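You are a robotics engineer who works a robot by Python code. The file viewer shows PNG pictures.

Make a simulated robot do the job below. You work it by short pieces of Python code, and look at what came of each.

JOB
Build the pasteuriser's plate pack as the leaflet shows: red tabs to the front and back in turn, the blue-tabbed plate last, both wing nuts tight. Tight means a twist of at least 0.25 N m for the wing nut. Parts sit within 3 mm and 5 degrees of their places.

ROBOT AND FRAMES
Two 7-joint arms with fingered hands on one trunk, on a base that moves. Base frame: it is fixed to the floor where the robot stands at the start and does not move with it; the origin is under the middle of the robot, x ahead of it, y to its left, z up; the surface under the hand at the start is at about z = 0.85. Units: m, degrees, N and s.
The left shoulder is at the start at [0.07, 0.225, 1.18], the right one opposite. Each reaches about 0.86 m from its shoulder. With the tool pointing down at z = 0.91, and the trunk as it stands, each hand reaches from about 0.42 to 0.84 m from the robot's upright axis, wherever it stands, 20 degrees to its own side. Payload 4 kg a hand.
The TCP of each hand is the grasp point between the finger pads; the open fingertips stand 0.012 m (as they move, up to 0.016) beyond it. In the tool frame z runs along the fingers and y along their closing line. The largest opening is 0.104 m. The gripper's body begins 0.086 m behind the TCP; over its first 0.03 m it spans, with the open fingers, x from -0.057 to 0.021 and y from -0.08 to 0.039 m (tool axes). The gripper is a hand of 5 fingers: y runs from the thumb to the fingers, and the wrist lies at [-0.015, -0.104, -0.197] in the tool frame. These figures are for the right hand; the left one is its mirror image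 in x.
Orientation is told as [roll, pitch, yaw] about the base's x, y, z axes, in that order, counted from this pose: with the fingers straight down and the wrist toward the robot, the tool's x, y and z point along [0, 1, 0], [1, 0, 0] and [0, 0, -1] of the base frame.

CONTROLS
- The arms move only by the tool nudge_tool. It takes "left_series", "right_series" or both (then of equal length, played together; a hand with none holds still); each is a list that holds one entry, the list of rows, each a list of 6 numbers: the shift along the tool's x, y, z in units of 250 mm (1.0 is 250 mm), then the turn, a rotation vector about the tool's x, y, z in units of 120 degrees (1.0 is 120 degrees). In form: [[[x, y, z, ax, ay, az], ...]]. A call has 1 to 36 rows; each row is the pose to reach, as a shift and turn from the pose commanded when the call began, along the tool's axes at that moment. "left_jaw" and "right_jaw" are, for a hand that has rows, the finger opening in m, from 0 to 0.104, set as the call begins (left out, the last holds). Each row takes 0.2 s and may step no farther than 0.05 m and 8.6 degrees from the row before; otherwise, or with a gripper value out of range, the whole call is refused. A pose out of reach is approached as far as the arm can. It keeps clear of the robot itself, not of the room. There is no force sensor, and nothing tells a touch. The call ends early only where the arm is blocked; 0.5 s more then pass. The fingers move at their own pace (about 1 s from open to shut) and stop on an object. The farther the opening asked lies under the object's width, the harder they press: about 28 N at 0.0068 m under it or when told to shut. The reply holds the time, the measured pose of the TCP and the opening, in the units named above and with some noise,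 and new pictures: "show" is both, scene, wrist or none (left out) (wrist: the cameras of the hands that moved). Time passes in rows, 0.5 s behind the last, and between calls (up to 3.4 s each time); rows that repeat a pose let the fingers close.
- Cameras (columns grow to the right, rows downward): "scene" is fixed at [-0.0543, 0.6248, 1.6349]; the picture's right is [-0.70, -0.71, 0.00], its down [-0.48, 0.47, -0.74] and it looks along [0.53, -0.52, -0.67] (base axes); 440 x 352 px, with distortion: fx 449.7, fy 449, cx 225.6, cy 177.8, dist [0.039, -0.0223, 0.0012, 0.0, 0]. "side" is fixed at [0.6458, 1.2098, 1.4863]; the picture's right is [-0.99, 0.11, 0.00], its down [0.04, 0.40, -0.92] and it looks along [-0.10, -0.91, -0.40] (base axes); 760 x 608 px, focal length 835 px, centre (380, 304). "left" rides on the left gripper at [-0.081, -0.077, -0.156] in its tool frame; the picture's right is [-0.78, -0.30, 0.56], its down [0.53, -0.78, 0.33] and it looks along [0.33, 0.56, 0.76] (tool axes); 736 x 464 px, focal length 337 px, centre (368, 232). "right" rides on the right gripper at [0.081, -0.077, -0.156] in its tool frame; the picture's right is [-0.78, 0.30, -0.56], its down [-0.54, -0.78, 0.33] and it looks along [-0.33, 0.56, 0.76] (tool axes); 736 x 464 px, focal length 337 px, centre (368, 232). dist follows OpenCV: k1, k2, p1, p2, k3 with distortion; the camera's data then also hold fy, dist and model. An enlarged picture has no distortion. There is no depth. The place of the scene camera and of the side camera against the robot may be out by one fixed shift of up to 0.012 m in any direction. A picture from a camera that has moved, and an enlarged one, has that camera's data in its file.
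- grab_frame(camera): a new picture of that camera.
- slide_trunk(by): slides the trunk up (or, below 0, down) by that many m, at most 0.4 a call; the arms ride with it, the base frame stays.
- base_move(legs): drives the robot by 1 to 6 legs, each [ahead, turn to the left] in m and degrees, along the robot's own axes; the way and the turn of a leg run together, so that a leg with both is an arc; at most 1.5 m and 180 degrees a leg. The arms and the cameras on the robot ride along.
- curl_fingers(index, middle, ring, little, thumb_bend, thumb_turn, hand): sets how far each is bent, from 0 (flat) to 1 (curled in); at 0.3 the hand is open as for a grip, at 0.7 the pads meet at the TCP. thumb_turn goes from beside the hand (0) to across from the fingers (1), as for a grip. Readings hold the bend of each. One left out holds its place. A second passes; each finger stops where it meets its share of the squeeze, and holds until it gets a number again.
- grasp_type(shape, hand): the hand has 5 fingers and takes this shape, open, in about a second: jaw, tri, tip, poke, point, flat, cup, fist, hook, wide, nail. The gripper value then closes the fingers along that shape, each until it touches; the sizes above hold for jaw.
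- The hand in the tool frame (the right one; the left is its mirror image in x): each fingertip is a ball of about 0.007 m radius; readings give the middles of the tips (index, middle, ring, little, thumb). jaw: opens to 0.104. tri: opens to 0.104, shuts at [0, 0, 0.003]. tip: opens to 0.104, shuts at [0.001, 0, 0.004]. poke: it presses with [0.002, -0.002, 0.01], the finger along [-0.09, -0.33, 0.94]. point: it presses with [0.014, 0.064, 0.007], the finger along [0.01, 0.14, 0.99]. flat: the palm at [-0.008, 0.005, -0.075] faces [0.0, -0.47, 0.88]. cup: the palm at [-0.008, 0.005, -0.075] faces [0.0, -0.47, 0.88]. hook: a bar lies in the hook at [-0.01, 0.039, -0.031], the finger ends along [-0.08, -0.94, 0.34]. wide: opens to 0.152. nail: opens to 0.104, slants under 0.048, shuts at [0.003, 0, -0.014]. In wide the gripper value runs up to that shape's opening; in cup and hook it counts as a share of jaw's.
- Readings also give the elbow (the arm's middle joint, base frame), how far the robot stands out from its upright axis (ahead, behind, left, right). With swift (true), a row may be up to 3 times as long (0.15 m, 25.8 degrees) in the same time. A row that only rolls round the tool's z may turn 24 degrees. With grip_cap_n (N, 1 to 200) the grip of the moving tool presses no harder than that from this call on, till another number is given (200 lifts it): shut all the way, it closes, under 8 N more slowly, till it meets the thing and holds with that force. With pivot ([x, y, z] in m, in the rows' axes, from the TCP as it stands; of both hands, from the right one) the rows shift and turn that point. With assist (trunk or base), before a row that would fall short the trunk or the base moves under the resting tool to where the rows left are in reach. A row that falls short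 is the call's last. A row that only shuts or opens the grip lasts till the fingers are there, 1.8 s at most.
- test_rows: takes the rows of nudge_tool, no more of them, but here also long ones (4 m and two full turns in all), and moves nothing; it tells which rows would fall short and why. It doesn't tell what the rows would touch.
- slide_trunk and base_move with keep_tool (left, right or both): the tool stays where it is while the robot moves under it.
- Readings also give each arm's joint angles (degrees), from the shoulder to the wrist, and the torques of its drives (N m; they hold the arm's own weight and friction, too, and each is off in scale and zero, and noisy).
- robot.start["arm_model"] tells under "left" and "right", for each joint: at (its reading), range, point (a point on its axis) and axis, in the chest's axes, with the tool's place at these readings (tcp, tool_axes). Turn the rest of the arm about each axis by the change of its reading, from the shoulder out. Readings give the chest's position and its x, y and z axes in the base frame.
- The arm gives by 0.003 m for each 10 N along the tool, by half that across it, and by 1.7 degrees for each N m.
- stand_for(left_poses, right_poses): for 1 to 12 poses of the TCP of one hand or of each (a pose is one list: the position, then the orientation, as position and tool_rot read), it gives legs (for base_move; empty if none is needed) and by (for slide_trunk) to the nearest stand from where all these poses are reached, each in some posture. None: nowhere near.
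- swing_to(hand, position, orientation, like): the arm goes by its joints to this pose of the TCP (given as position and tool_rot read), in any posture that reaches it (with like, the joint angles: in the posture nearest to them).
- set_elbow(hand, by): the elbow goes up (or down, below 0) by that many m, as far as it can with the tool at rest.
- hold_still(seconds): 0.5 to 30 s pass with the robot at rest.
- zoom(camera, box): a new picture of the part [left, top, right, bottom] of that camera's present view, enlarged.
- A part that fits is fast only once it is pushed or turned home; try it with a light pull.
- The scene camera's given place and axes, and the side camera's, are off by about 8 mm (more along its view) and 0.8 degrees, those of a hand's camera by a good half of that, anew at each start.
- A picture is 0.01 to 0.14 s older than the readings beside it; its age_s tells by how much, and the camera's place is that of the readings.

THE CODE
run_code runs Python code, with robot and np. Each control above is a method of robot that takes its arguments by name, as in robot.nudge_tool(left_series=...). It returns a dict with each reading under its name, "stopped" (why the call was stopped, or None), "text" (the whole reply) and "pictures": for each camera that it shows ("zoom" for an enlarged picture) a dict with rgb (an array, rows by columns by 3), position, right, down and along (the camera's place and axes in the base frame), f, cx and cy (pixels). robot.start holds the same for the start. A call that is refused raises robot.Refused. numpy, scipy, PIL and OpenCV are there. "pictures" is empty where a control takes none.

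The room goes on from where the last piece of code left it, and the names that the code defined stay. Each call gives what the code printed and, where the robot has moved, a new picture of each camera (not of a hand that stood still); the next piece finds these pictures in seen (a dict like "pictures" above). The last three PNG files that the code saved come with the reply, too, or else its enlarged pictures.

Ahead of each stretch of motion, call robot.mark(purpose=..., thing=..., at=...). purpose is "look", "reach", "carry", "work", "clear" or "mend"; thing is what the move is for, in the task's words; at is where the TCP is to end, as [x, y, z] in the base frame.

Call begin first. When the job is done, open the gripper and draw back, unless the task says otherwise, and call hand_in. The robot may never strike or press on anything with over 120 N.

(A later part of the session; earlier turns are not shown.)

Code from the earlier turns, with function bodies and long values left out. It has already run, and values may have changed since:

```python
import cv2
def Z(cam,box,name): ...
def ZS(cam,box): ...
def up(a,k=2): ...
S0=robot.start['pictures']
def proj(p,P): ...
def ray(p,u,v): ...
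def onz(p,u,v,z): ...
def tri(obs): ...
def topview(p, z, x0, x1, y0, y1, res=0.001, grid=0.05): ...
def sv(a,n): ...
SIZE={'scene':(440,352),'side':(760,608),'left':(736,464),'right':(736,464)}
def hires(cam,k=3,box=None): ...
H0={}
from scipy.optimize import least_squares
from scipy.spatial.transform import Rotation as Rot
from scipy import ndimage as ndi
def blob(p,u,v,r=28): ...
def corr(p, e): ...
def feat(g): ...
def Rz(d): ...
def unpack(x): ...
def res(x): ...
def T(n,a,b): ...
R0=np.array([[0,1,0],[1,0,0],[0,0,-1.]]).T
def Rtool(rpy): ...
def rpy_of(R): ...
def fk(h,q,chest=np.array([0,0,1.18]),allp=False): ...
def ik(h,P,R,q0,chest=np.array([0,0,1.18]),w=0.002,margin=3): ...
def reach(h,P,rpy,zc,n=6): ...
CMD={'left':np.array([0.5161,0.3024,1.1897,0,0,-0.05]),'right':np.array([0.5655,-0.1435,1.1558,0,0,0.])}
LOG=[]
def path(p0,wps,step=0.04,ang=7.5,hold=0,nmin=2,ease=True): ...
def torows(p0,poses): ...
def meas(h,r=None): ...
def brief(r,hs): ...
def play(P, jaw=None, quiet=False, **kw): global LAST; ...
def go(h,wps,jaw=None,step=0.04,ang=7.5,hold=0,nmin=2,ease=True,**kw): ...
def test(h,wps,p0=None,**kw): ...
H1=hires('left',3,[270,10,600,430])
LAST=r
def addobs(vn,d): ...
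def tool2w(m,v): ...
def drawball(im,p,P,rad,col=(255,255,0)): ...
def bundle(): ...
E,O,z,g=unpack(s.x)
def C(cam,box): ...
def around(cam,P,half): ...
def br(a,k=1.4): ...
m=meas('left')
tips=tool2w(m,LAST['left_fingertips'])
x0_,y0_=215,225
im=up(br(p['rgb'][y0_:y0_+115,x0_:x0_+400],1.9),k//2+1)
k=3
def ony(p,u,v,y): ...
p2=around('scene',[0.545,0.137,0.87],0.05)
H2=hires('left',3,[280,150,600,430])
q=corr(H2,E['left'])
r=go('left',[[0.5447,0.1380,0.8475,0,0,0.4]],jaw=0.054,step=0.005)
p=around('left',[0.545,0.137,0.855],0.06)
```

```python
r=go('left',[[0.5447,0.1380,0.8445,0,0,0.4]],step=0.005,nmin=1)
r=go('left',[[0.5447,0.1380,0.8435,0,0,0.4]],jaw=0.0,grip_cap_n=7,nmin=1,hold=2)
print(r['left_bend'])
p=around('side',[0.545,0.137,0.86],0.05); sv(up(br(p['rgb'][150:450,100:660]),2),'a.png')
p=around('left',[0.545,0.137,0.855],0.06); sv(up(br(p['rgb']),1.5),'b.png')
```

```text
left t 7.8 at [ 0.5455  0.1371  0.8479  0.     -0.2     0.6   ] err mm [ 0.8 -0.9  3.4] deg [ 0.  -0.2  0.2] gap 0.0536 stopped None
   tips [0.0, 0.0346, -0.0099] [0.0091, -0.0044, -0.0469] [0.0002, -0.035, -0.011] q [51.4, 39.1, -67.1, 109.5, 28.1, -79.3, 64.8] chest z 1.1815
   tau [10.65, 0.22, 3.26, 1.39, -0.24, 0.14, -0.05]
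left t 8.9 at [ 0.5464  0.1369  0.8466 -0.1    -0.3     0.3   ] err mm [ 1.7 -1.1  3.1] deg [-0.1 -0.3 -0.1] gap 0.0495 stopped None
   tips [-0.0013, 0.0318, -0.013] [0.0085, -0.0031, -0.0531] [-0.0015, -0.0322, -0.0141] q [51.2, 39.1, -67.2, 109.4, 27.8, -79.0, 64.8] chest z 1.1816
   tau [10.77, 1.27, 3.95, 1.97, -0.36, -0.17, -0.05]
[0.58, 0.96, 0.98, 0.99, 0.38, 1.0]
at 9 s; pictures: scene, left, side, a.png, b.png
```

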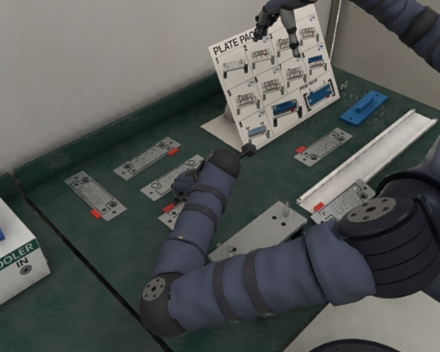

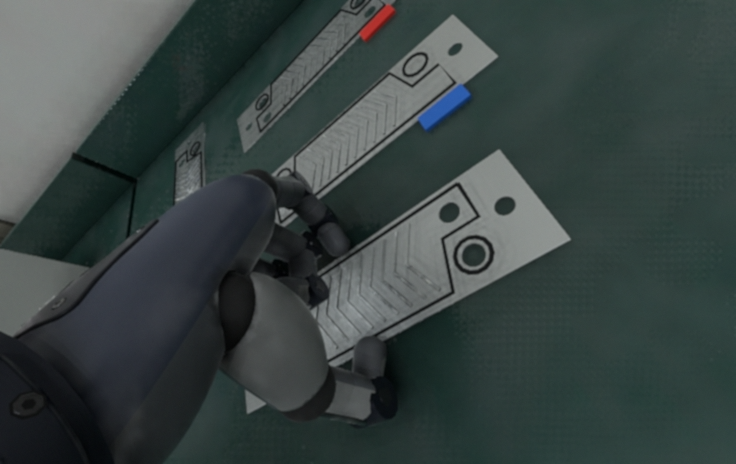

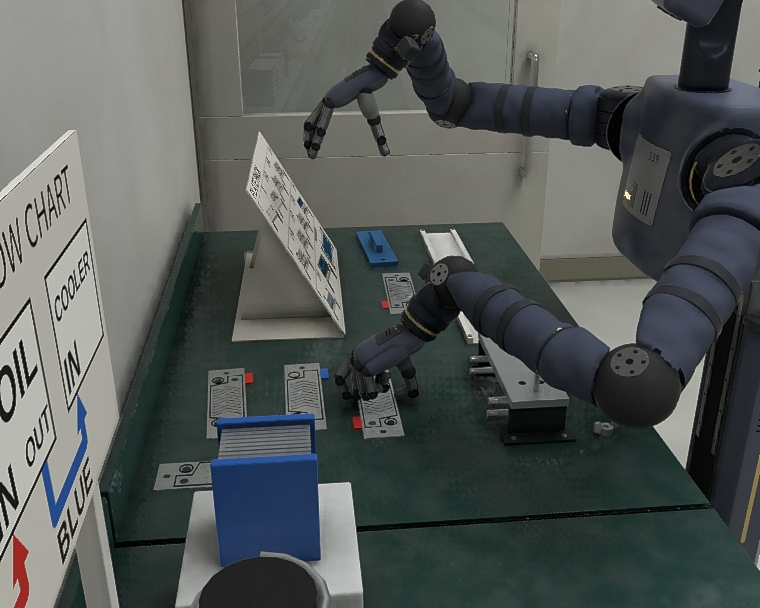

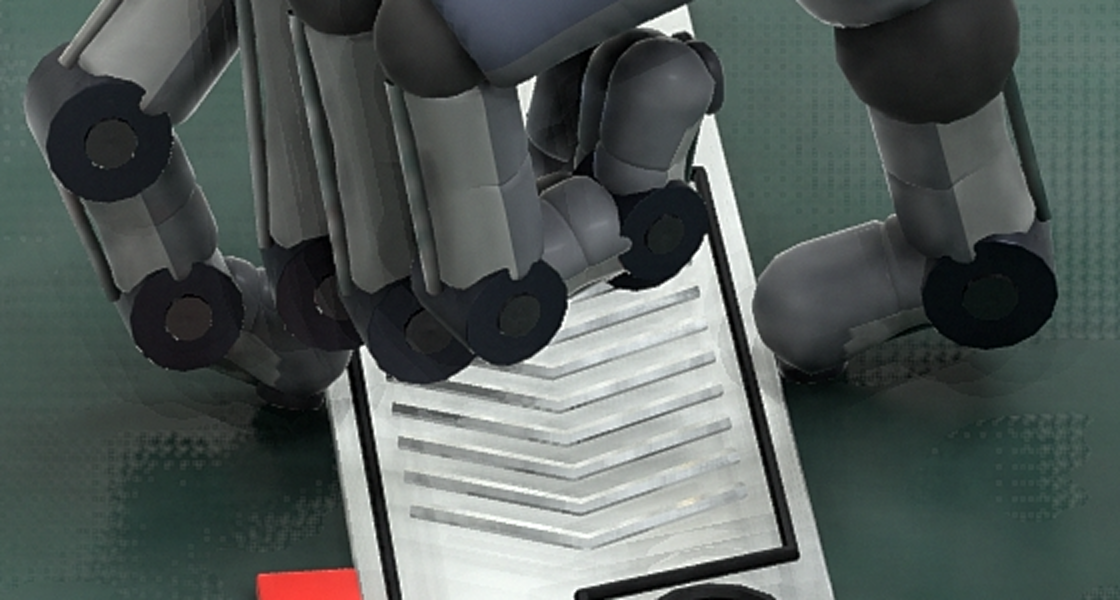

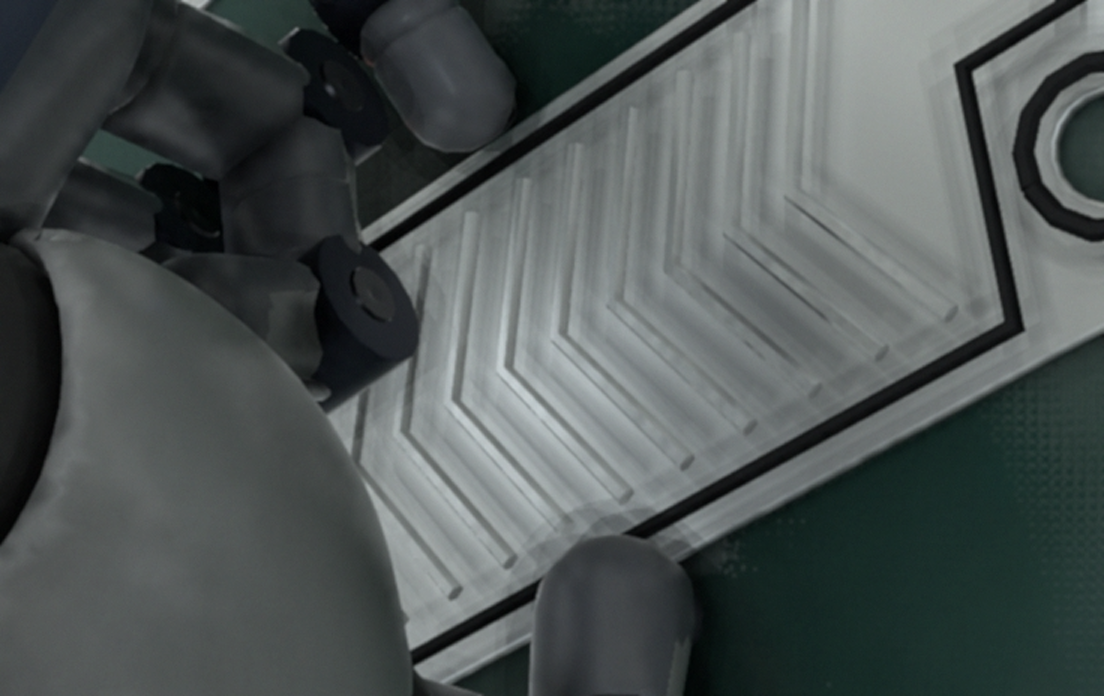

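```python
robot.mark(purpose='carry',thing='first red-tabbed plate, tab to the front',at=[0.335,0.148,0.915])
r=go('left',[[0.5447,0.1380,0.90,0,0,0.4]],step=0.008)
p=around('side',[0.545,0.137,0.90],0.05); sv(up(br(p['rgb']),1.6),'a.png')
```

```text
left t 11.4 at [ 0.5439  0.1372  0.8993 -0.2    -0.1     0.5   ] err mm [-0.8 -0.8 -0.7] deg [-0.2 -0.1  0.1] gap 0.0503 stopped None
   tips [-0.0018, 0.0318, -0.0129] [0.0087, -0.0023, -0.0573] [0.0, -0.0313, -0.0127] q [56.9, 39.8, -64.9, 113.3, 34.3, -85.5, 64.0] chest z 1.1786
   tau [14.58, 0.29, 6.35, 2.59, -0.85, 0.25, -0.01]
at 11 s; pictures: scene, left, side, a.png
```

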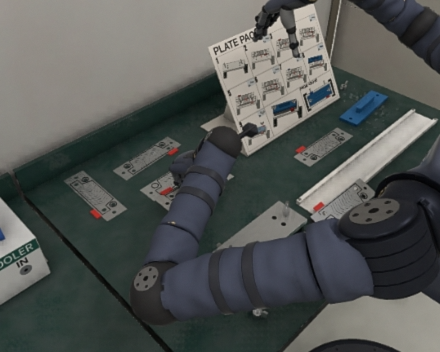

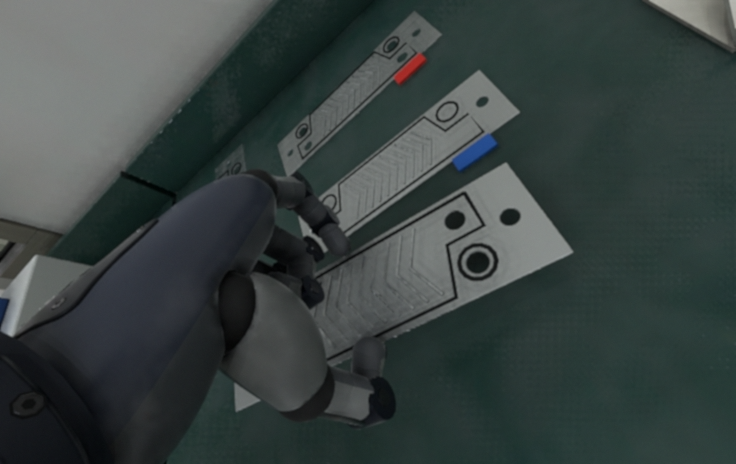

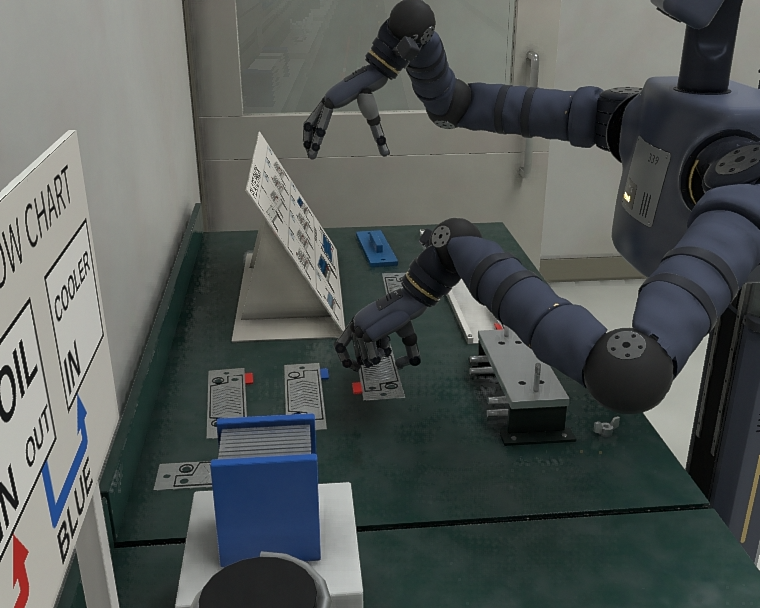

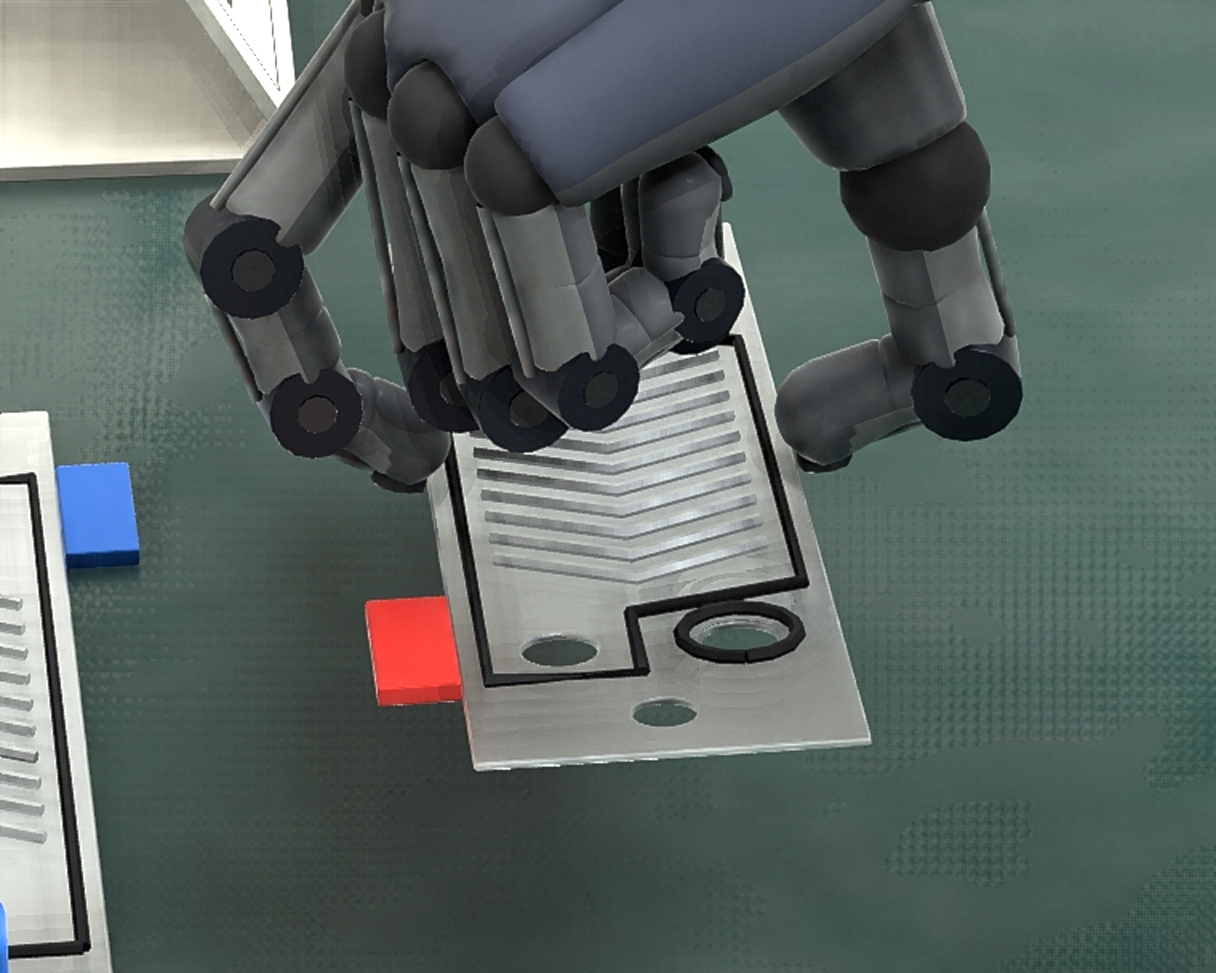

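```python
PW,PL,HA,PB,PC=0.0278,0.0981,0.0853,0.0622,0.013
def seg(a,b,n,out):
    a,b=np.array(a,float),np.array(b,float); t=(b-a)/np.linalg.norm(b-a)
    return [(a+(b-a)*s,t,np.array(out,float)) for s in np.linspace(0.04,0.96,n)]
def circ(c,r,n,sg=-1,z=0):
    return [(np.array([c[0]+r*np.cos(t),c[1]+r*np.sin(t),z]),np.array([-np.sin(t),np.cos(t),0]),sg*np.array([np.cos(t),np.sin(t),0])) for t in np.linspace(0,2*np.pi,n,endpoint=False)]
def platemodel(ports=True,rh=0.0047,rp=0.0055):
    M=seg((PW,-PL,0),(PW,0.045,0),30,(1,0,0))+seg((PW,0.078,0),(PW,PL,0),5,(1,0,0))+seg((-PW,-PL,0),(-PW,PL,0),40,(-1,0,0))+seg((-PW,PL,0),(PW,PL,0),16,(0,1,0))+seg((-PW,-PL,0),(PW,-PL,0),16,(0,-1,0))
    M+=circ((0,HA),rh,20)+circ((0,-HA),rh,20)
    if ports: M+=circ((PC,PB),rp,14)+circ((PC,-PB),rp,14)
    return [np.array(a) for a in zip(*M)]
def T6(x): return np.array(x[:3]),Rot.from_euler('xyz',x[3:],degrees=True).as_matrix()
def X6(t,R): return np.r_[t,Rot.from_matrix(R).as_euler('xyz',degrees=True)]
def findedges(p,M,x,srch,pol=1,thr=2.0,mask=None):
    t,R=T6(x); P=M[0]@R.T+t; u=proj(p,P); tg=proj(p,P+1e-4*M[1]@R.T)-u; tg/=np.linalg.norm(tg,axis=1)[:,None]+1e-12
    n=np.stack([-tg[:,1],tg[:,0]],1); o=proj(p,P+1e-4*M[2]@R.T)-u; n*=np.sign((n*o).sum(1))[:,None]
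    if 'g' not in p: p['g']=cv2.GaussianBlur(p['rgb'].astype(np.float32).mean(2),(0,0),1.0)
    G=p['g']; dep=(P-p['position'])@p['along']; out=[]
    for i in range(len(P)):
        S=max(3,srch*p['f']/dep[i]); ss=np.arange(-S,S+.01,0.5); pts=u[i]+np.outer(ss,n[i])
        if pts.min()<4 or pts[:,0].max()>G.shape[1]-4 or pts[:,1].max()>G.shape[0]-4: continue
        if mask is not None and mask[int(u[i,1]),int(u[i,0])]: continue
        pr=np.mean([ndi.map_coordinates(G,[pts[:,1]-.5+k*tg[i,1],pts[:,0]-.5+k*tg[i,0]],order=1) for k in(-1.5,0,1.5)],0)
        d=-np.gradient(pr,0.5); d=d*pol if pol else np.abs(d)
        w=d*(1-0.5*(ss/S)**2); j=int(np.argmax(w))
        if j in(0,len(ss)-1) or d[j]<thr: continue
        den=d[j-1]-2*d[j]+d[j+1]; dj=np.clip(0.5*(d[j-1]-d[j+1])/den,-1,1) if den<0 else 0
        out.append((i,u[i]+(ss[j]+0.5*dj)*n[i],n[i],dep[i]/p['f']))
    return out
def fitpose(ps,M,x,sig=(.02,.02,.02,10,10,10),srchs=(0.003,0.0015,0.0008,0.0005),pol=1,masks=None,wts=None,thr=2.0):
    x=np.array(x,float); xp=x.copy(); sig=np.array(sig,float)
    for srch in srchs:
        Ed=[findedges(p,M,x,srch,pol,thr,None if masks is None else masks[k]) for k,p in enumerate(ps)]
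        A=[[np.array(a) for a in zip(*e)] if e else None for e in Ed]
        def f(y):
            t,R=T6(y); r=[]
            for k,(p,a) in enumerate(zip(ps,A)):
                if a is None: continue
                r.append(((proj(p,M[0][a[0]]@R.T+t)-a[1])*a[2]).sum(1)*a[3]/(srch/4)*(1 if wts is None else wts[k]))
            r=np.concatenate(r); r=np.sign(r)*np.sqrt(np.log1p(r*r))
            return np.r_[r,(y-xp)/sig]
        s=least_squares(f,x,x_scale=[.001]*3+[.5]*3); x=s.x
    fitpose.ed=Ed; fitpose.n=int((np.abs(s.fun[:-6])<0.9).sum()); fitpose.sd=np.sqrt(np.diag(np.linalg.inv(s.jac.T@s.jac)))
    return x
def overlay(p,items,k=1.3):
    im=np.ascontiguousarray(br(p['rgb'],k))
    for M,x,col in items:
        t,R=T6(x)
        for u in proj(p,M[0]@R.T+t):
            if abs(u).max()<5000: cv2.circle(im,(int(u[0]*8-4),int(u[1]*8-4)),10,col,-1,cv2.LINE_AA,3)
    return im
def pnp(obs,x):
    def f(y):
        t,R=T6(y); return np.r_[np.concatenate([proj(p,R@np.array(P)+t)[0]-uv for p,P,uv in obs]),(y-x)*[10,10,10,.01,.01,.01]]
    s=least_squares(f,np.array(x,float)); return s.x,np.abs(s.fun).max()
PM=platemodel()
def handpic(h,k=3,box=None):
    box=box or ([220,100,660,430] if h=='left' else [76,100,516,430])
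    return corr(hires(h,k,box),E[h])
ph=handpic('left'); ps=around('side',[0.545,0.137,0.90],0.05)
F=feat(g); pl=corr(seen['left'],E['left'])
x,e=pnp([(pl,F['H2'],(510,216)),(pl,F['P2'],(455,219)),(pl,F['K4'],(506,162)),(pl,F['K3'],(574,252)),(pl,F['K2'],(236,411))],np.array([0.545,0.137,0.903,0,0,0])); print(x,e)
x1=fitpose([ph],PM,x); print(x1,fitpose.n,fitpose.sd)
x2=fitpose([ph,ps],PM,x1); print(x2,fitpose.n,fitpose.sd)
sv(overlay(ph,[(PM,x1,(255,255,0))]),'a.png'); sv(up(overlay(ps,[(PM,x1,(255,255,0))]),1.5),'b.png')
```

```text
[ 0.5444  0.138   0.9021  5.1776 -0.3757 -0.6427] 0.4524750173238772
[ 0.5439  0.1382  0.9021  5.0289  0.0687 -0.5451] 86 [0.0001 0.     0.0001 0.0968 0.1391 0.0407]
[ 0.544   0.1382  0.9021  5.0207  0.148  -0.5659] 128 [0.     0.     0.     0.0249 0.0859 0.0176]
at 11 s; pictures: a.png, b.png
```

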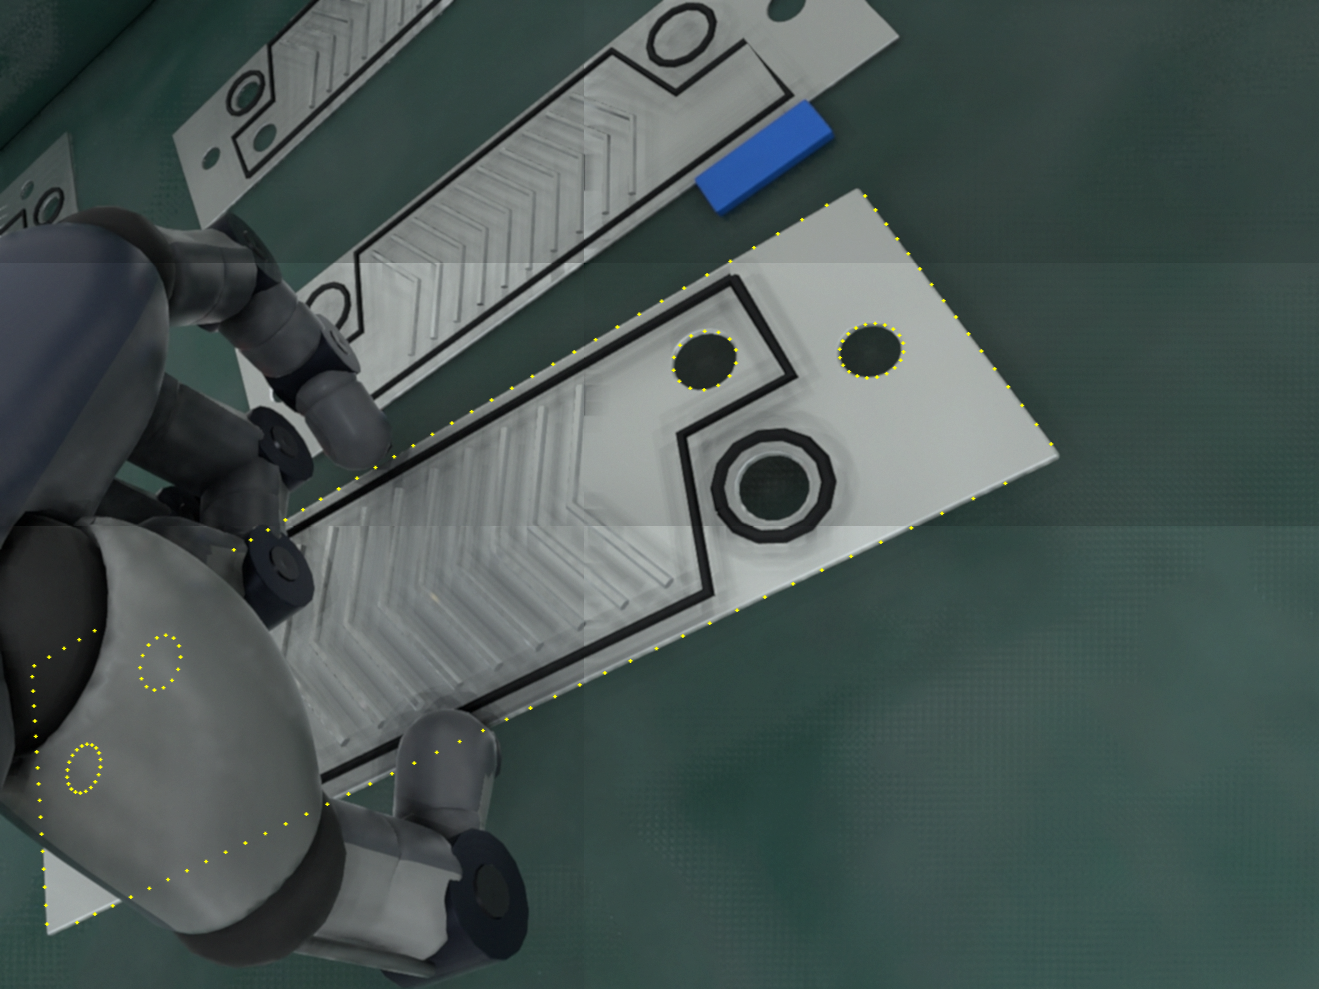

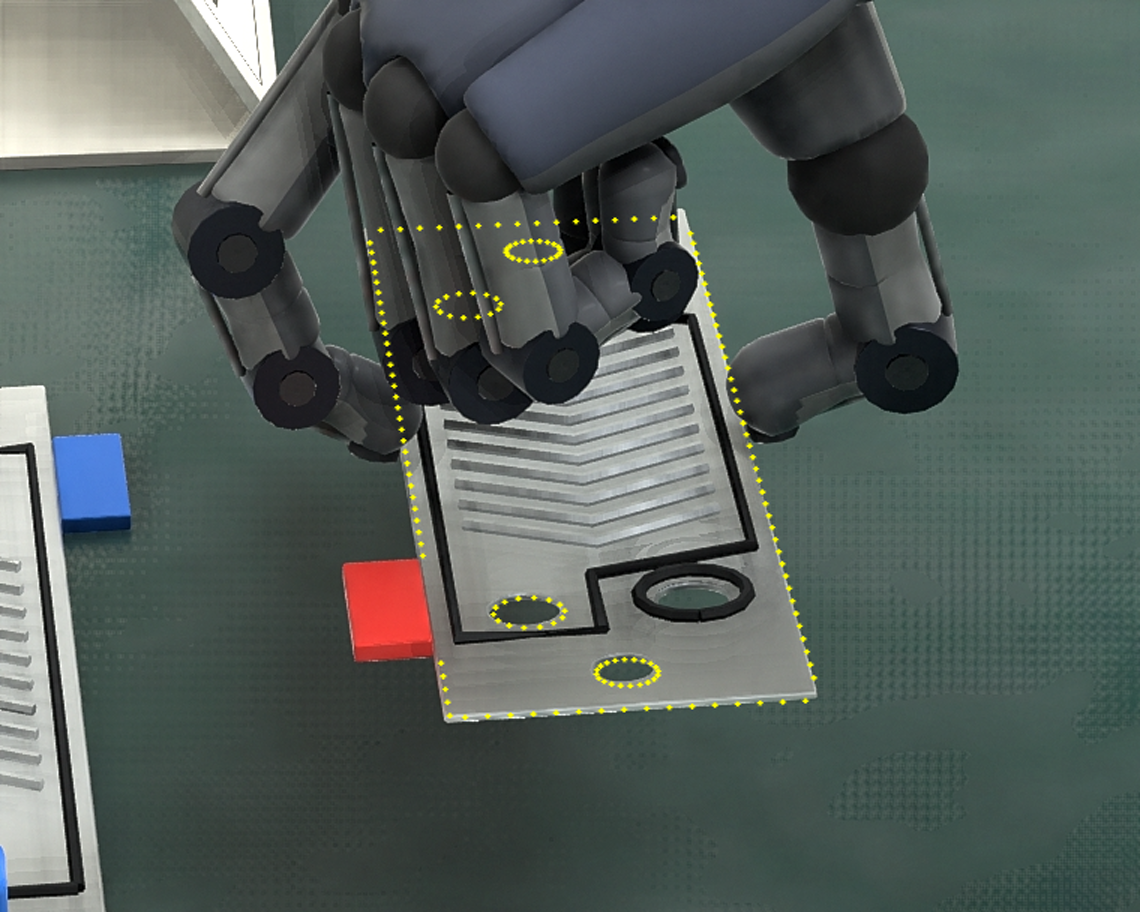

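```python
def trunk(by,**kw):
    global LAST
    r=robot.slide_trunk(by=float(by),**kw); LAST=r
    for h in CMD:
        if kw.get('keep_tool') not in (h,'both'): CMD[h][2]+=by
    brief(r,['left','right']); return r
def inhand(h,x,m=None):
    m=meas(h) if m is None else m
    t,R=T6(x); Rt=Rtool(m[3:]); return Rt.T@(t-m[:3]),Rt.T@R
def fromhand(m,G):
    Rt=Rtool(m[3:]); return X6(m[:3]+Rt@G[0],Rt@G[1])
def toolfor(x,G,yawnear):
    t,R=T6(x); Rt=R@G[1].T; o=rpy_of(Rt); o[2]+=360*round((yawnear-o[2])/360); return np.r_[t-Rt@G[0],o]
G=inhand('left',x1); print(G)
r=trunk(0.10)
tg=toolfor([0.3355,0.147,0.975,0,0,180],G,-180); print(tg)
t=test('left',[[0.47,0.15,1.005,tg[3]/2,0,-80],tg])
```

```text
(array([ 0.001 ,  0.    , -0.0028]), array([[-0.0182,  0.9957, -0.0911],
       [ 0.9998,  0.0184,  0.0013],
       [ 0.003 , -0.0911, -0.9958]]))
left t 13.2 at [ 0.5445  0.1368  0.9978 -0.2    -0.1     0.5   ] err mm [-0.2 -1.2 -2.2] deg [-0.2 -0.1  0.1] gap 0.0285 stopped None
   tips [-0.0022, 0.0191, -0.0133] [0.0085, -0.0036, -0.0484] [-0.0025, -0.0228, -0.0152] q [57.1, 39.9, -65.2, 113.2, 34.4, -85.3, 64.1] chest z 1.2797
   tau [14.4, 1.06, 6.12, 2.52, -0.8, 0.23, -0.02]
right t 13.2 at [ 0.5658 -0.144   1.2559  0.      0.1     0.    ] err mm [ 0.3 -0.5  0.1] deg [0.  0.1 0. ] gap 0.1033 stopped None
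   tips [0.0052, 0.0577, 0.0026] [-0.0113, 0.0591, 0.0038] [0.0005, -0.0595, 0.0019] q [88.6, 34.1, -55.8, 102.3, -119.1, 105.0, -125.2] chest z 1.2797
   tau [17.88, -0.31, 5.89, -0.12, -0.66, -0.47, -0.05]
[   0.3355    0.1483    0.9723   -5.2293   -0.0764 -178.9441]
26 every row is in reach
left fingertips at the last pose, as now bent (base frame): [[0.323, 0.151, 0.986], [0.339, 0.135, 1.019], [0.343, 0.118, 1.024], [0.344, 0.107, 1.029], [0.353, 0.15, 0.987]]
at 14 s; pictures: scene, right, left, side
```

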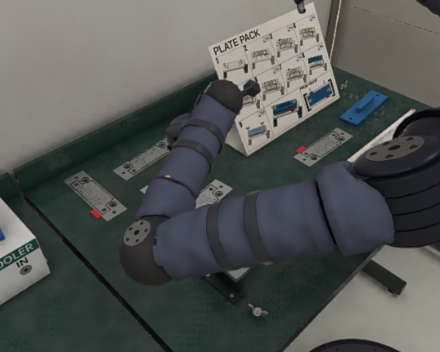

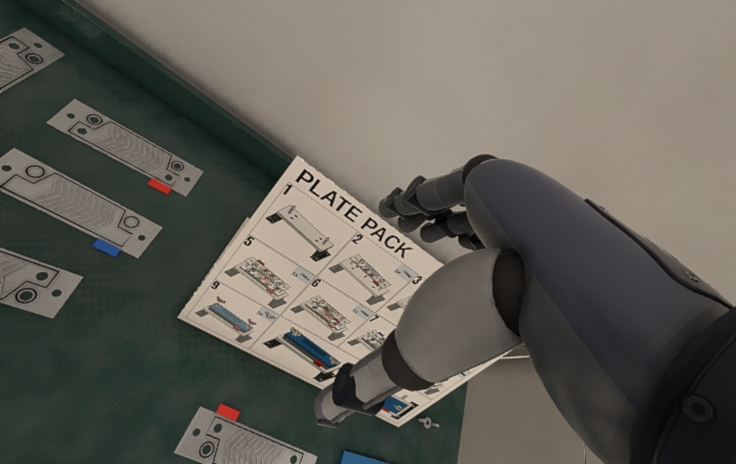

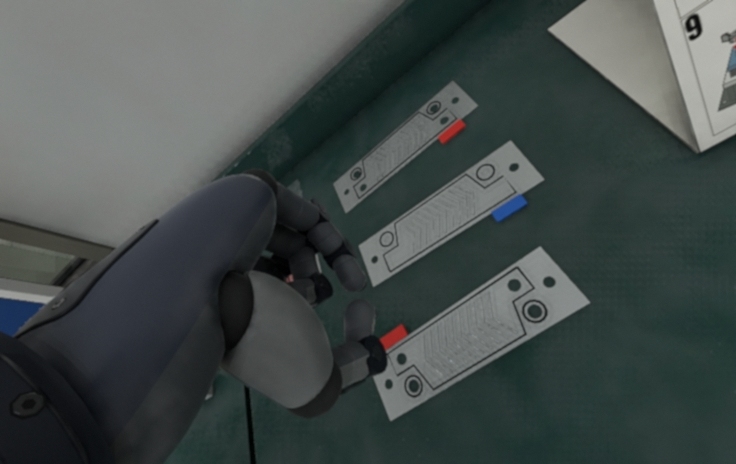

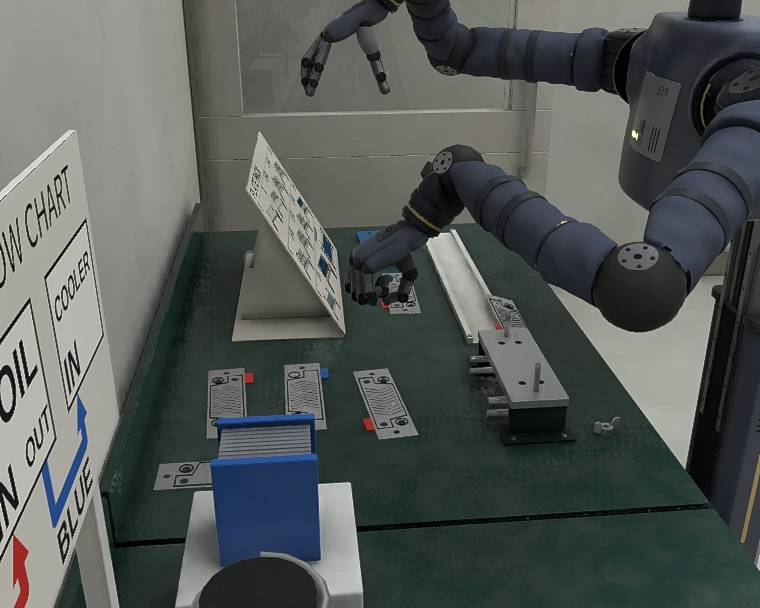

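```python
ps=around('side',[0.545,0.137,1.0],0.05); sv(up(br(ps['rgb'][130:430,180:620],1.9),3),'a.png')
ph=handpic('left',3,[340,60,620,440])
pl=corr(seen['left'],E['left'])
x,e=pnp([(pl,F['H2'],(549,282)),(pl,F['P2'],(514,285)),(pl,F['K4'],(540,246)),(pl,F['K3'],(591,301)),(pl,F['K2'],(391,420))],np.array([0.535,0.137,0.85,0,0,0])); print(x,e)
xA=fitpose([ph],PM,x); print(xA,fitpose.n,fitpose.sd)
ps=around('side',[0.535,0.137,0.85],0.05)
print(fitpose([ps],PM,np.r_[xA[:2],0.8503,0,0,xA[5]],sig=(.01,.01,1e-5,1e-3,1e-3,5)),fitpose.n)
PMU=platemodel(False)
print(fitpose([ph],PMU,[*O['U'][:2],0.8503,0,0,O['U'][2]]),fitpose.n)
print(fitpose([ph],PM,[*O['B'][:2],0.8503,0,0,O['B'][2]]),fitpose.n)
sv(overlay(ph,[(PM,xA,(255,255,0))]),'b.png')
t=robot.test_rows(left_series=[[[0,0,0,0,0,0]]]); print(t)
```

```text
[ 0.5376  0.1413  0.8501 -1.8803  1.8569  5.9547] 0.7732463652957904
[ 0.5375  0.1415  0.8494 -0.2231 -1.6717  6.2788] 131 [0.     0.     0.0002 0.1254 0.2391 0.029 ]
[ 0.5365  0.1401  0.8503 -0.0002  0.      6.2692] 116
[  0.6539   0.1106   0.8499   0.0764   0.9638 181.1478] 117
[  0.7678   0.1158   0.8502  -0.0747   0.911  184.2537] 111
{'stopped': None, 'text': 'every row is in reach\nleft fingertips at the last pose, as now bent (base frame): [[0.55, 0.134, 1.013], [0.54, 0.147, 1.048], [0.537, 0.163, 1.055], [0.536, 0.174, 1.061], [0.531, 0.136, 1.015]]', 'every row is in reach': '', 'left fingertips at the last pose, as now bent (base frame)': [[0.55, 0.134, 1.013], [0.54, 0.147, 1.048], [0.537, 0.163, 1.055], [0.536, 0.174, 1.061], [0.531, 0.136, 1.015]], 'pictures': {}}
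at 14 s; pictures: scene, side, a.png, b.png
```

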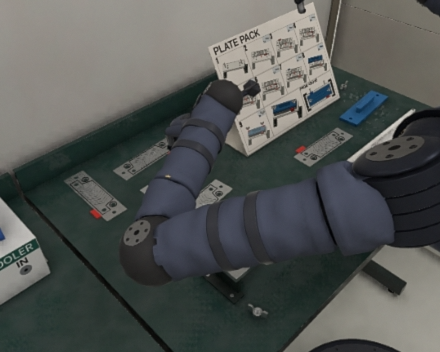

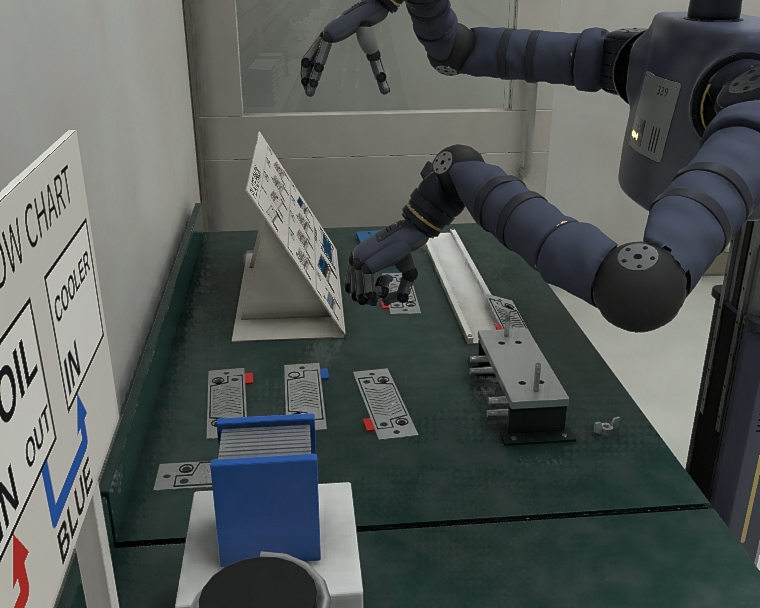

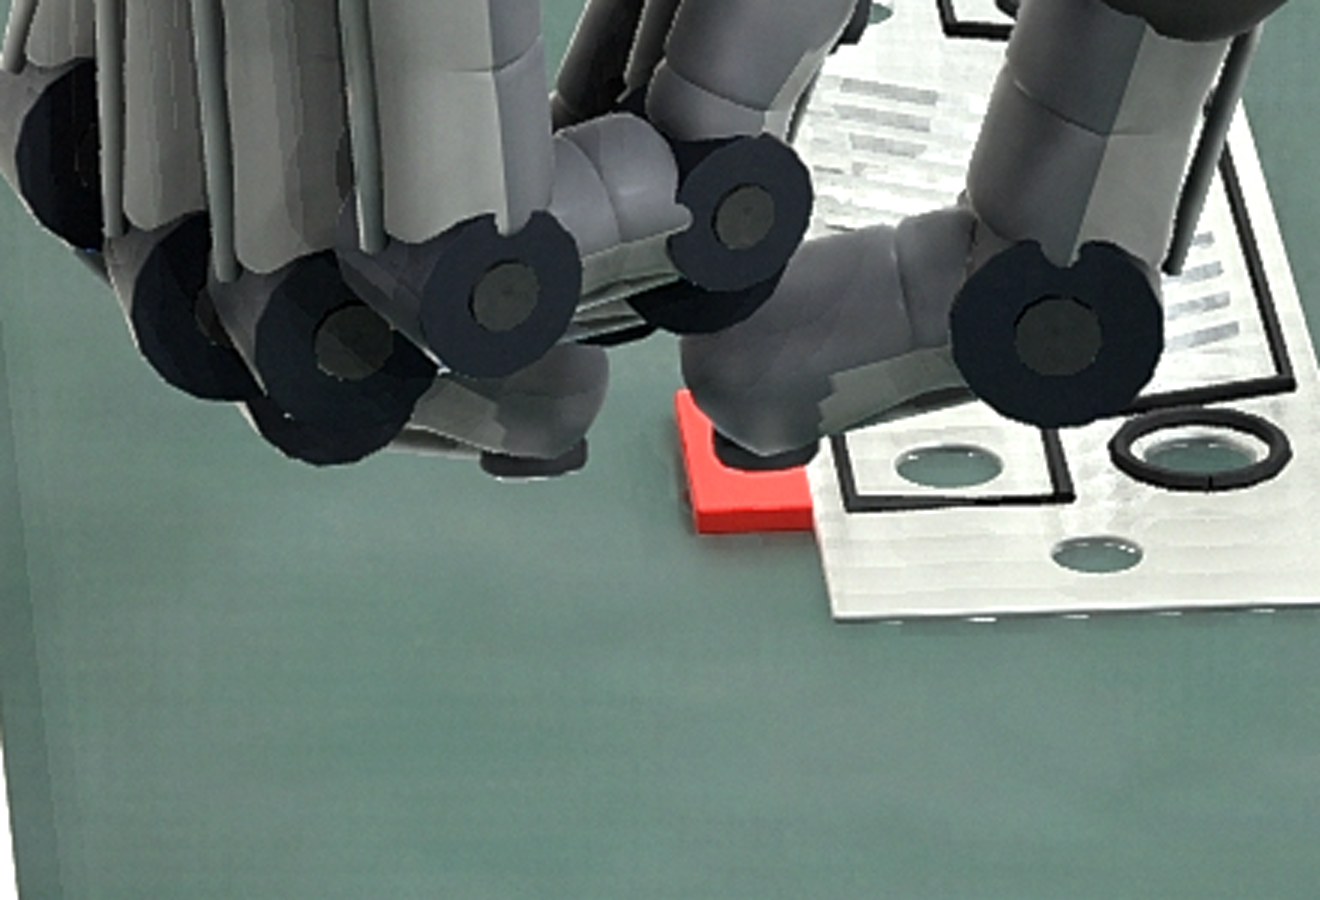

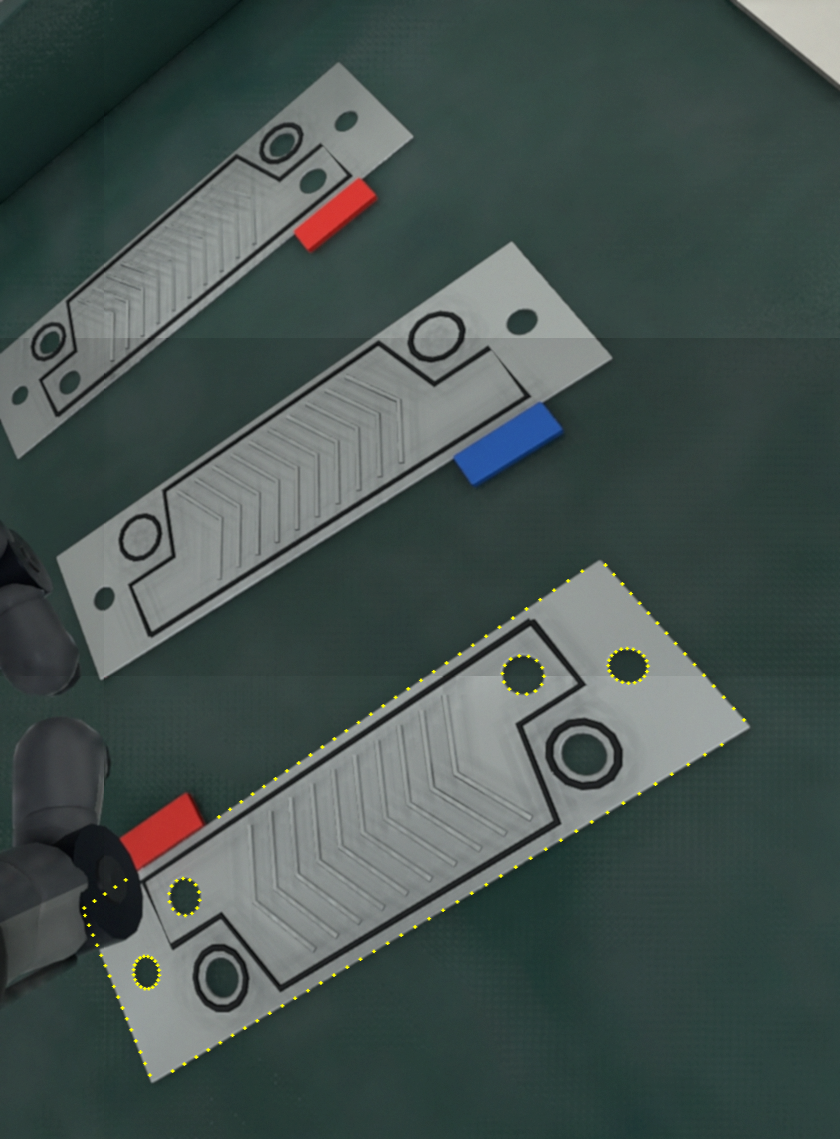

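```python
def camtool(p,m):
    Rt=Rtool(m[3:]); return np.r_[Rt.T@(p['position']-m[:3]),Rt.T@p['right'],Rt.T@p['down'],Rt.T@p['along']]
L=[camtool(H0['left'],meas('left',robot.start)),camtool(H1,meas('left',LOG[0])),camtool(H2,meas('left',LOG[1])),camtool(seen['left'] if 'left' in seen else robot.grab_frame(camera='left')['pictures']['left'],meas('left'))]
print(np.array(L))
CT={'left':np.mean(L,0)}
def intool(p,h):
    c=CT[h]; q=dict(p); q['position'],q['right'],q['down'],q['along']=c[:3],c[3:6],c[6:9],c[9:]; return corr(q,E[h])
pt=intool(S0['left'],'left')
x00=X6(np.zeros(3),R0.T)
for n,pts in dict(touch=[(509,211),(453,216),(503,155),(574,245),(251,414)],grip=[(505,205),(449,212),(499,149),(571,238),(247,414)],lift=[(510,216),(455,219),(506,162),(574,252),(236,411)]).items():
    x,e=pnp([(pt,F[k],uv) for k,uv in zip(['H2','P2','K4','K3','K2'],pts)],x00); t,R=T6(x)
    print(n,np.round(t*1000,1),Rot.from_matrix(R0@R).as_euler('xyz',degrees=True),e)
def jac(h,q):
    P,R,pts=fk(h,q,np.zeros(3),True); J=np.zeros((6,7))
    for i in range(7):
        d=np.array(q,float); d[i]+=0.01; P2,R2=fk(h,d,np.zeros(3)); J[:3,i]=(P2-P)/np.radians(.01); J[3:,i]=Rot.from_matrix(R2@R.T).as_rotvec()/np.radians(.01)
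    return J
print(jac('left',LOG[3]['left_joint angles'])[:3])
```

```text
[[-0.0812 -0.0779 -0.1554 -0.7762 -0.2954  0.5569  0.5342 -0.7774  0.3321  0.3349  0.5553  0.7613]
 [-0.0821 -0.0773 -0.156  -0.7753 -0.2955  0.5583  0.5345 -0.7777  0.3307  0.3365  0.5547  0.7609]
 [-0.0791 -0.0772 -0.1554 -0.7765 -0.2948  0.557   0.533  -0.7786  0.3311  0.3361  0.5539  0.7617]
 [-0.0793 -0.0767 -0.1556 -0.7741 -0.2964  0.5593  0.536  -0.777   0.33    0.3368  0.5552  0.7604]]
touch [ 0.8  0.1 -1.7] [ 1.2721 -1.7502  0.0574] 0.44288804968084605
grip [ 0.9  0.7 -5.4] [0.2335 0.1642 0.3475] 0.2303434018467101
lift [ 1.2  0.7 -4.1] [ 5.2313 -0.3651 -1.0398] 0.4526256241924784
[[ 0.3342  0.0684  0.2532 -0.1934 -0.1756  0.0776  0.0123]
 [-0.      0.5807  0.0278 -0.2953 -0.1007 -0.1985 -0.0351]
 [ 0.4763 -0.0545  0.3536  0.1868 -0.0866  0.056   0.0091]]
at 14 s; pictures: none, as the robot has not moved
```

```python
HB={'left':[225,135,600,425],'right':[136,135,511,425]}
def toolpic(h,k=3,box=None): return intool(hires(h,k,box or HB[h]),h)
def w2tool(x,m):
    t,R=T6(x); Rt=Rtool(m[3:]); return X6(Rt.T@(t-m[:3]),Rt.T@R)
def tool2x(xt,m):
    t,R=T6(xt); Rt=Rtool(m[3:]); return X6(m[:3]+Rt@t,Rt@R)
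def showt(n,xt):
    t,R=T6(xt); print(n,'tool mm',np.round(t*1000,2),'rpy(tool level)',np.round(Rot.from_matrix(R0@R).as_euler('xyz',degrees=True),2),'n',fitpose.n)
robot.mark(purpose='mend',thing='first red-tabbed plate, slipped back onto the table',at=[0.537,0.140,0.845])
r=go('left',[[0.537,0.141,0.865,0,0,6.3]],jaw=0.053,step=0.03,grip_cap_n=200)
pt=toolpic('left'); xt=fitpose([pt],PM,w2tool(np.array([0.5368,0.1402,0.8503,0,0,6.27]),meas('left'))); showt('A',xt)
sv(overlay(pt,[(PM,xt,(255,255,0))]),'a.png')
```

```text
left t 16.0 at [ 0.5362  0.1414  0.8644 -0.1     0.1     6.4   ] err mm [-0.8  0.4 -0.6] deg [-0.1  0.1  0.1] gap 0.0533 stopped None
   tips [0.0006, 0.0332, -0.01] [0.0101, -0.0038, -0.047] [0.0001, -0.0337, -0.0108] q [44.3, 36.9, -71.2, 103.3, 18.1, -74.5, 73.2] chest z 1.2792
   tau [13.5, 1.49, 5.48, 3.58, -0.9, 0.09, 0.05]
A tool mm [ 0.44  0.72 13.03] rpy(tool level) [ 0.31 -0.77  0.11] n 98
at 16 s; pictures: scene, left, side, a.png
```

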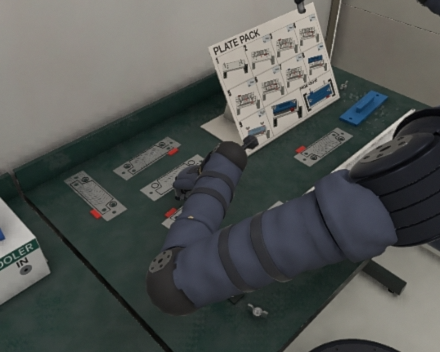

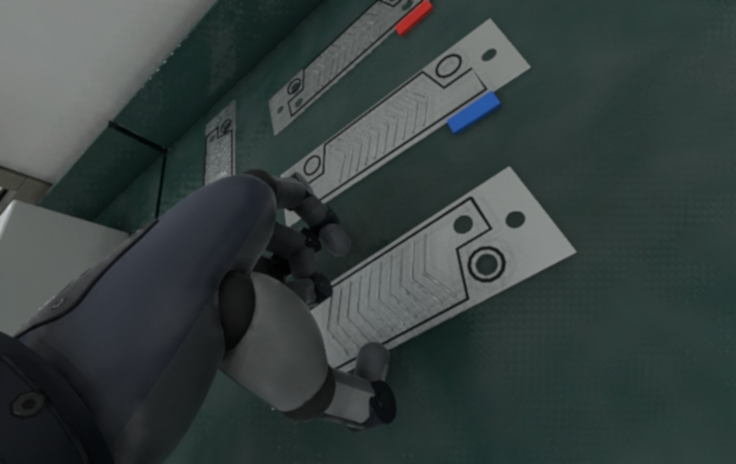

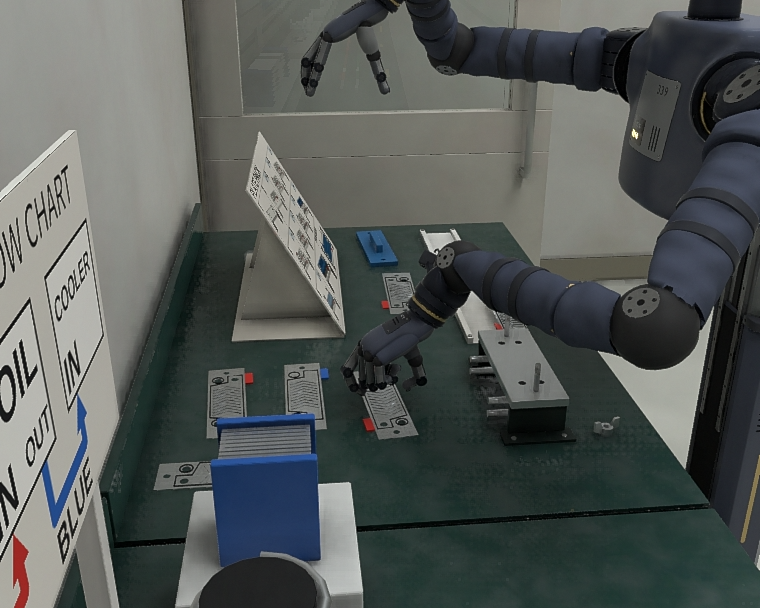

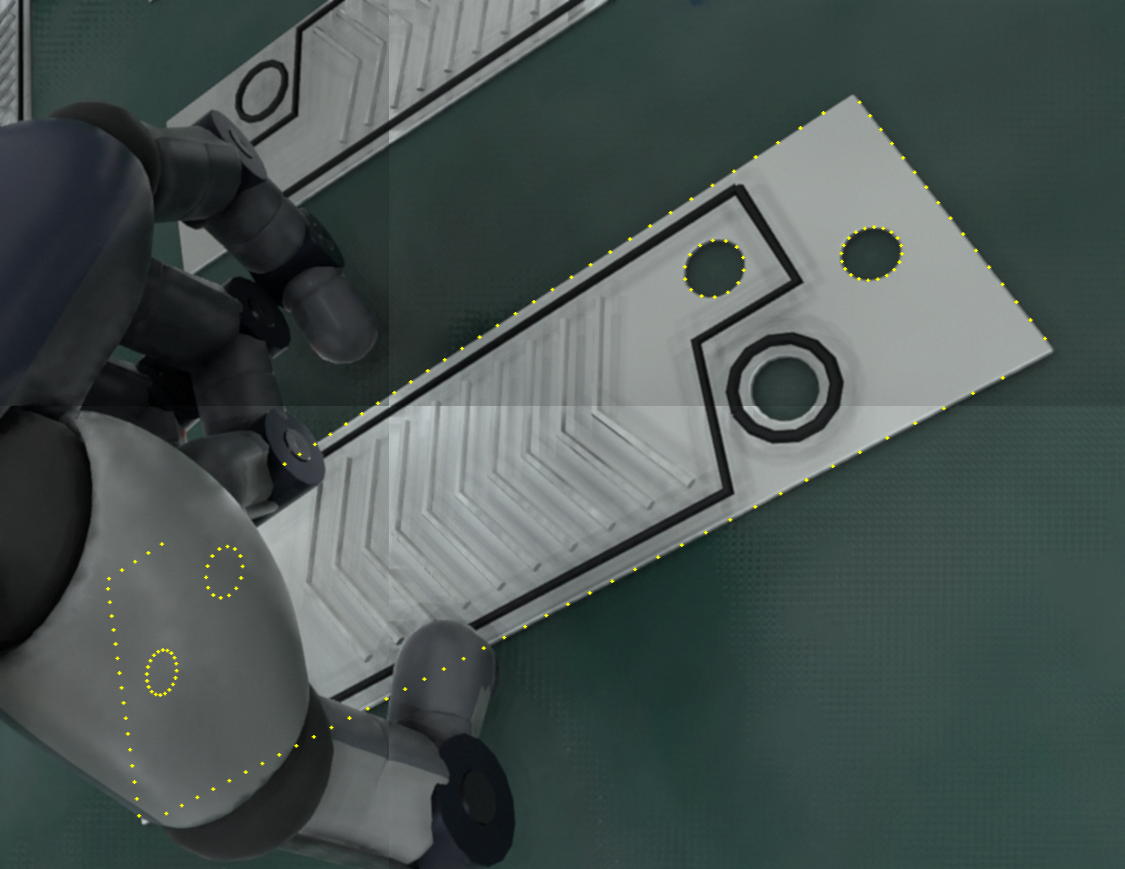

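```python
def mp(n,h='left',M=None,guess=None,srchs=(0.002,0.001,0.0006,0.0004)):
    global xt,pt
    pt=toolpic(h); xt=fitpose([pt],M or PM,xt if guess is None else guess,srchs=srchs); showt(n,xt)
    return xt
r=go('left',[[0.5374,0.1412,0.8440,0,0,6.4]],step=0.008)
g0=xt.copy(); g0[2]=-0.002; mp('pressed',guess=g0)
r=go('left',[[0.5374,0.1412,0.8430,0,0,6.4]],jaw=0.0,grip_cap_n=15,nmin=1,hold=1)
g0=xt.copy(); g0[2]=-0.005; mp('gripped',guess=g0)
p=around('side',[0.537,0.14,0.86],0.05); sv(up(br(p['rgb'][180:400,130:630],1.8),2.5),'a.png')
r=go('left',[[0.5374,0.1412,0.854,0,0,6.4]],step=0.006)
mp('lifted',srchs=(0.004,0.002,0.001,0.0005))
p=around('side',[0.537,0.14,0.868],0.05); sv(up(br(p['rgb'][180:400,130:630],1.8),2.5),'b.png')
sv(overlay(pt,[(PM,xt,(255,255,0))]),'c.png')
```

```text
left t 17.1 at [ 0.5376  0.1419  0.8484 -0.2    -0.1     6.5   ] err mm [0.2 0.7 4.4] deg [-0.2 -0.1  0.1] gap 0.0528 stopped None
   tips [0.0001, 0.033, -0.011] [0.0101, -0.0038, -0.047] [0.0001, -0.0337, -0.0108] q [42.9, 36.1, -71.5, 100.8, 16.4, -72.1, 73.6] chest z 1.2799
   tau [9.04, 1.82, 3.35, 1.83, -0.44, 0.07, 0.01]
pressed tool mm [ 0.14 -0.26 -3.56] rpy(tool level) [ 0.24 -0.55  0.  ] n 94
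left t 18.0 at [ 0.5382  0.1418  0.8451 -0.2    -0.1     6.5   ] err mm [0.8 0.6 2.1] deg [-0.2 -0.1  0.1] gap 0.0499 stopped None
   tips [-0.0012, 0.0316, -0.0133] [0.0088, -0.0042, -0.0505] [-0.0006, -0.0324, -0.0125] q [42.8, 36.1, -71.6, 100.6, 16.2, -72.0, 73.7] chest z 1.2806
   tau [10.67, 0.56, 3.62, 2.57, -0.32, 0.01, -0.05]
gripped tool mm [-0.51  0.1  -5.26] rpy(tool level) [ 0.22 -0.5   0.3 ] n 95
left t 18.9 at [ 0.5363  0.1406  0.8529 -0.1     0.1     6.4   ] err mm [-1.1 -0.6 -1.1] deg [-0.1  0.1  0. ] gap 0.0503 stopped None
   tips [-0.0012, 0.0317, -0.0122] [0.0097, -0.0026, -0.052] [-0.0006, -0.0324, -0.0125] q [43.3, 36.3, -71.2, 101.8, 17.0, -73.2, 73.2] chest z 1.2806
   tau [13.24, 1.24, 5.48, 3.69, -0.89, 0.18, -0.04]
lifted tool mm [-0.65 -0.07 -3.65] rpy(tool level) [ 3.89 -0.86  0.14] n 87
at 19 s; pictures: scene, left, side, a.png, b.png, c.png
```

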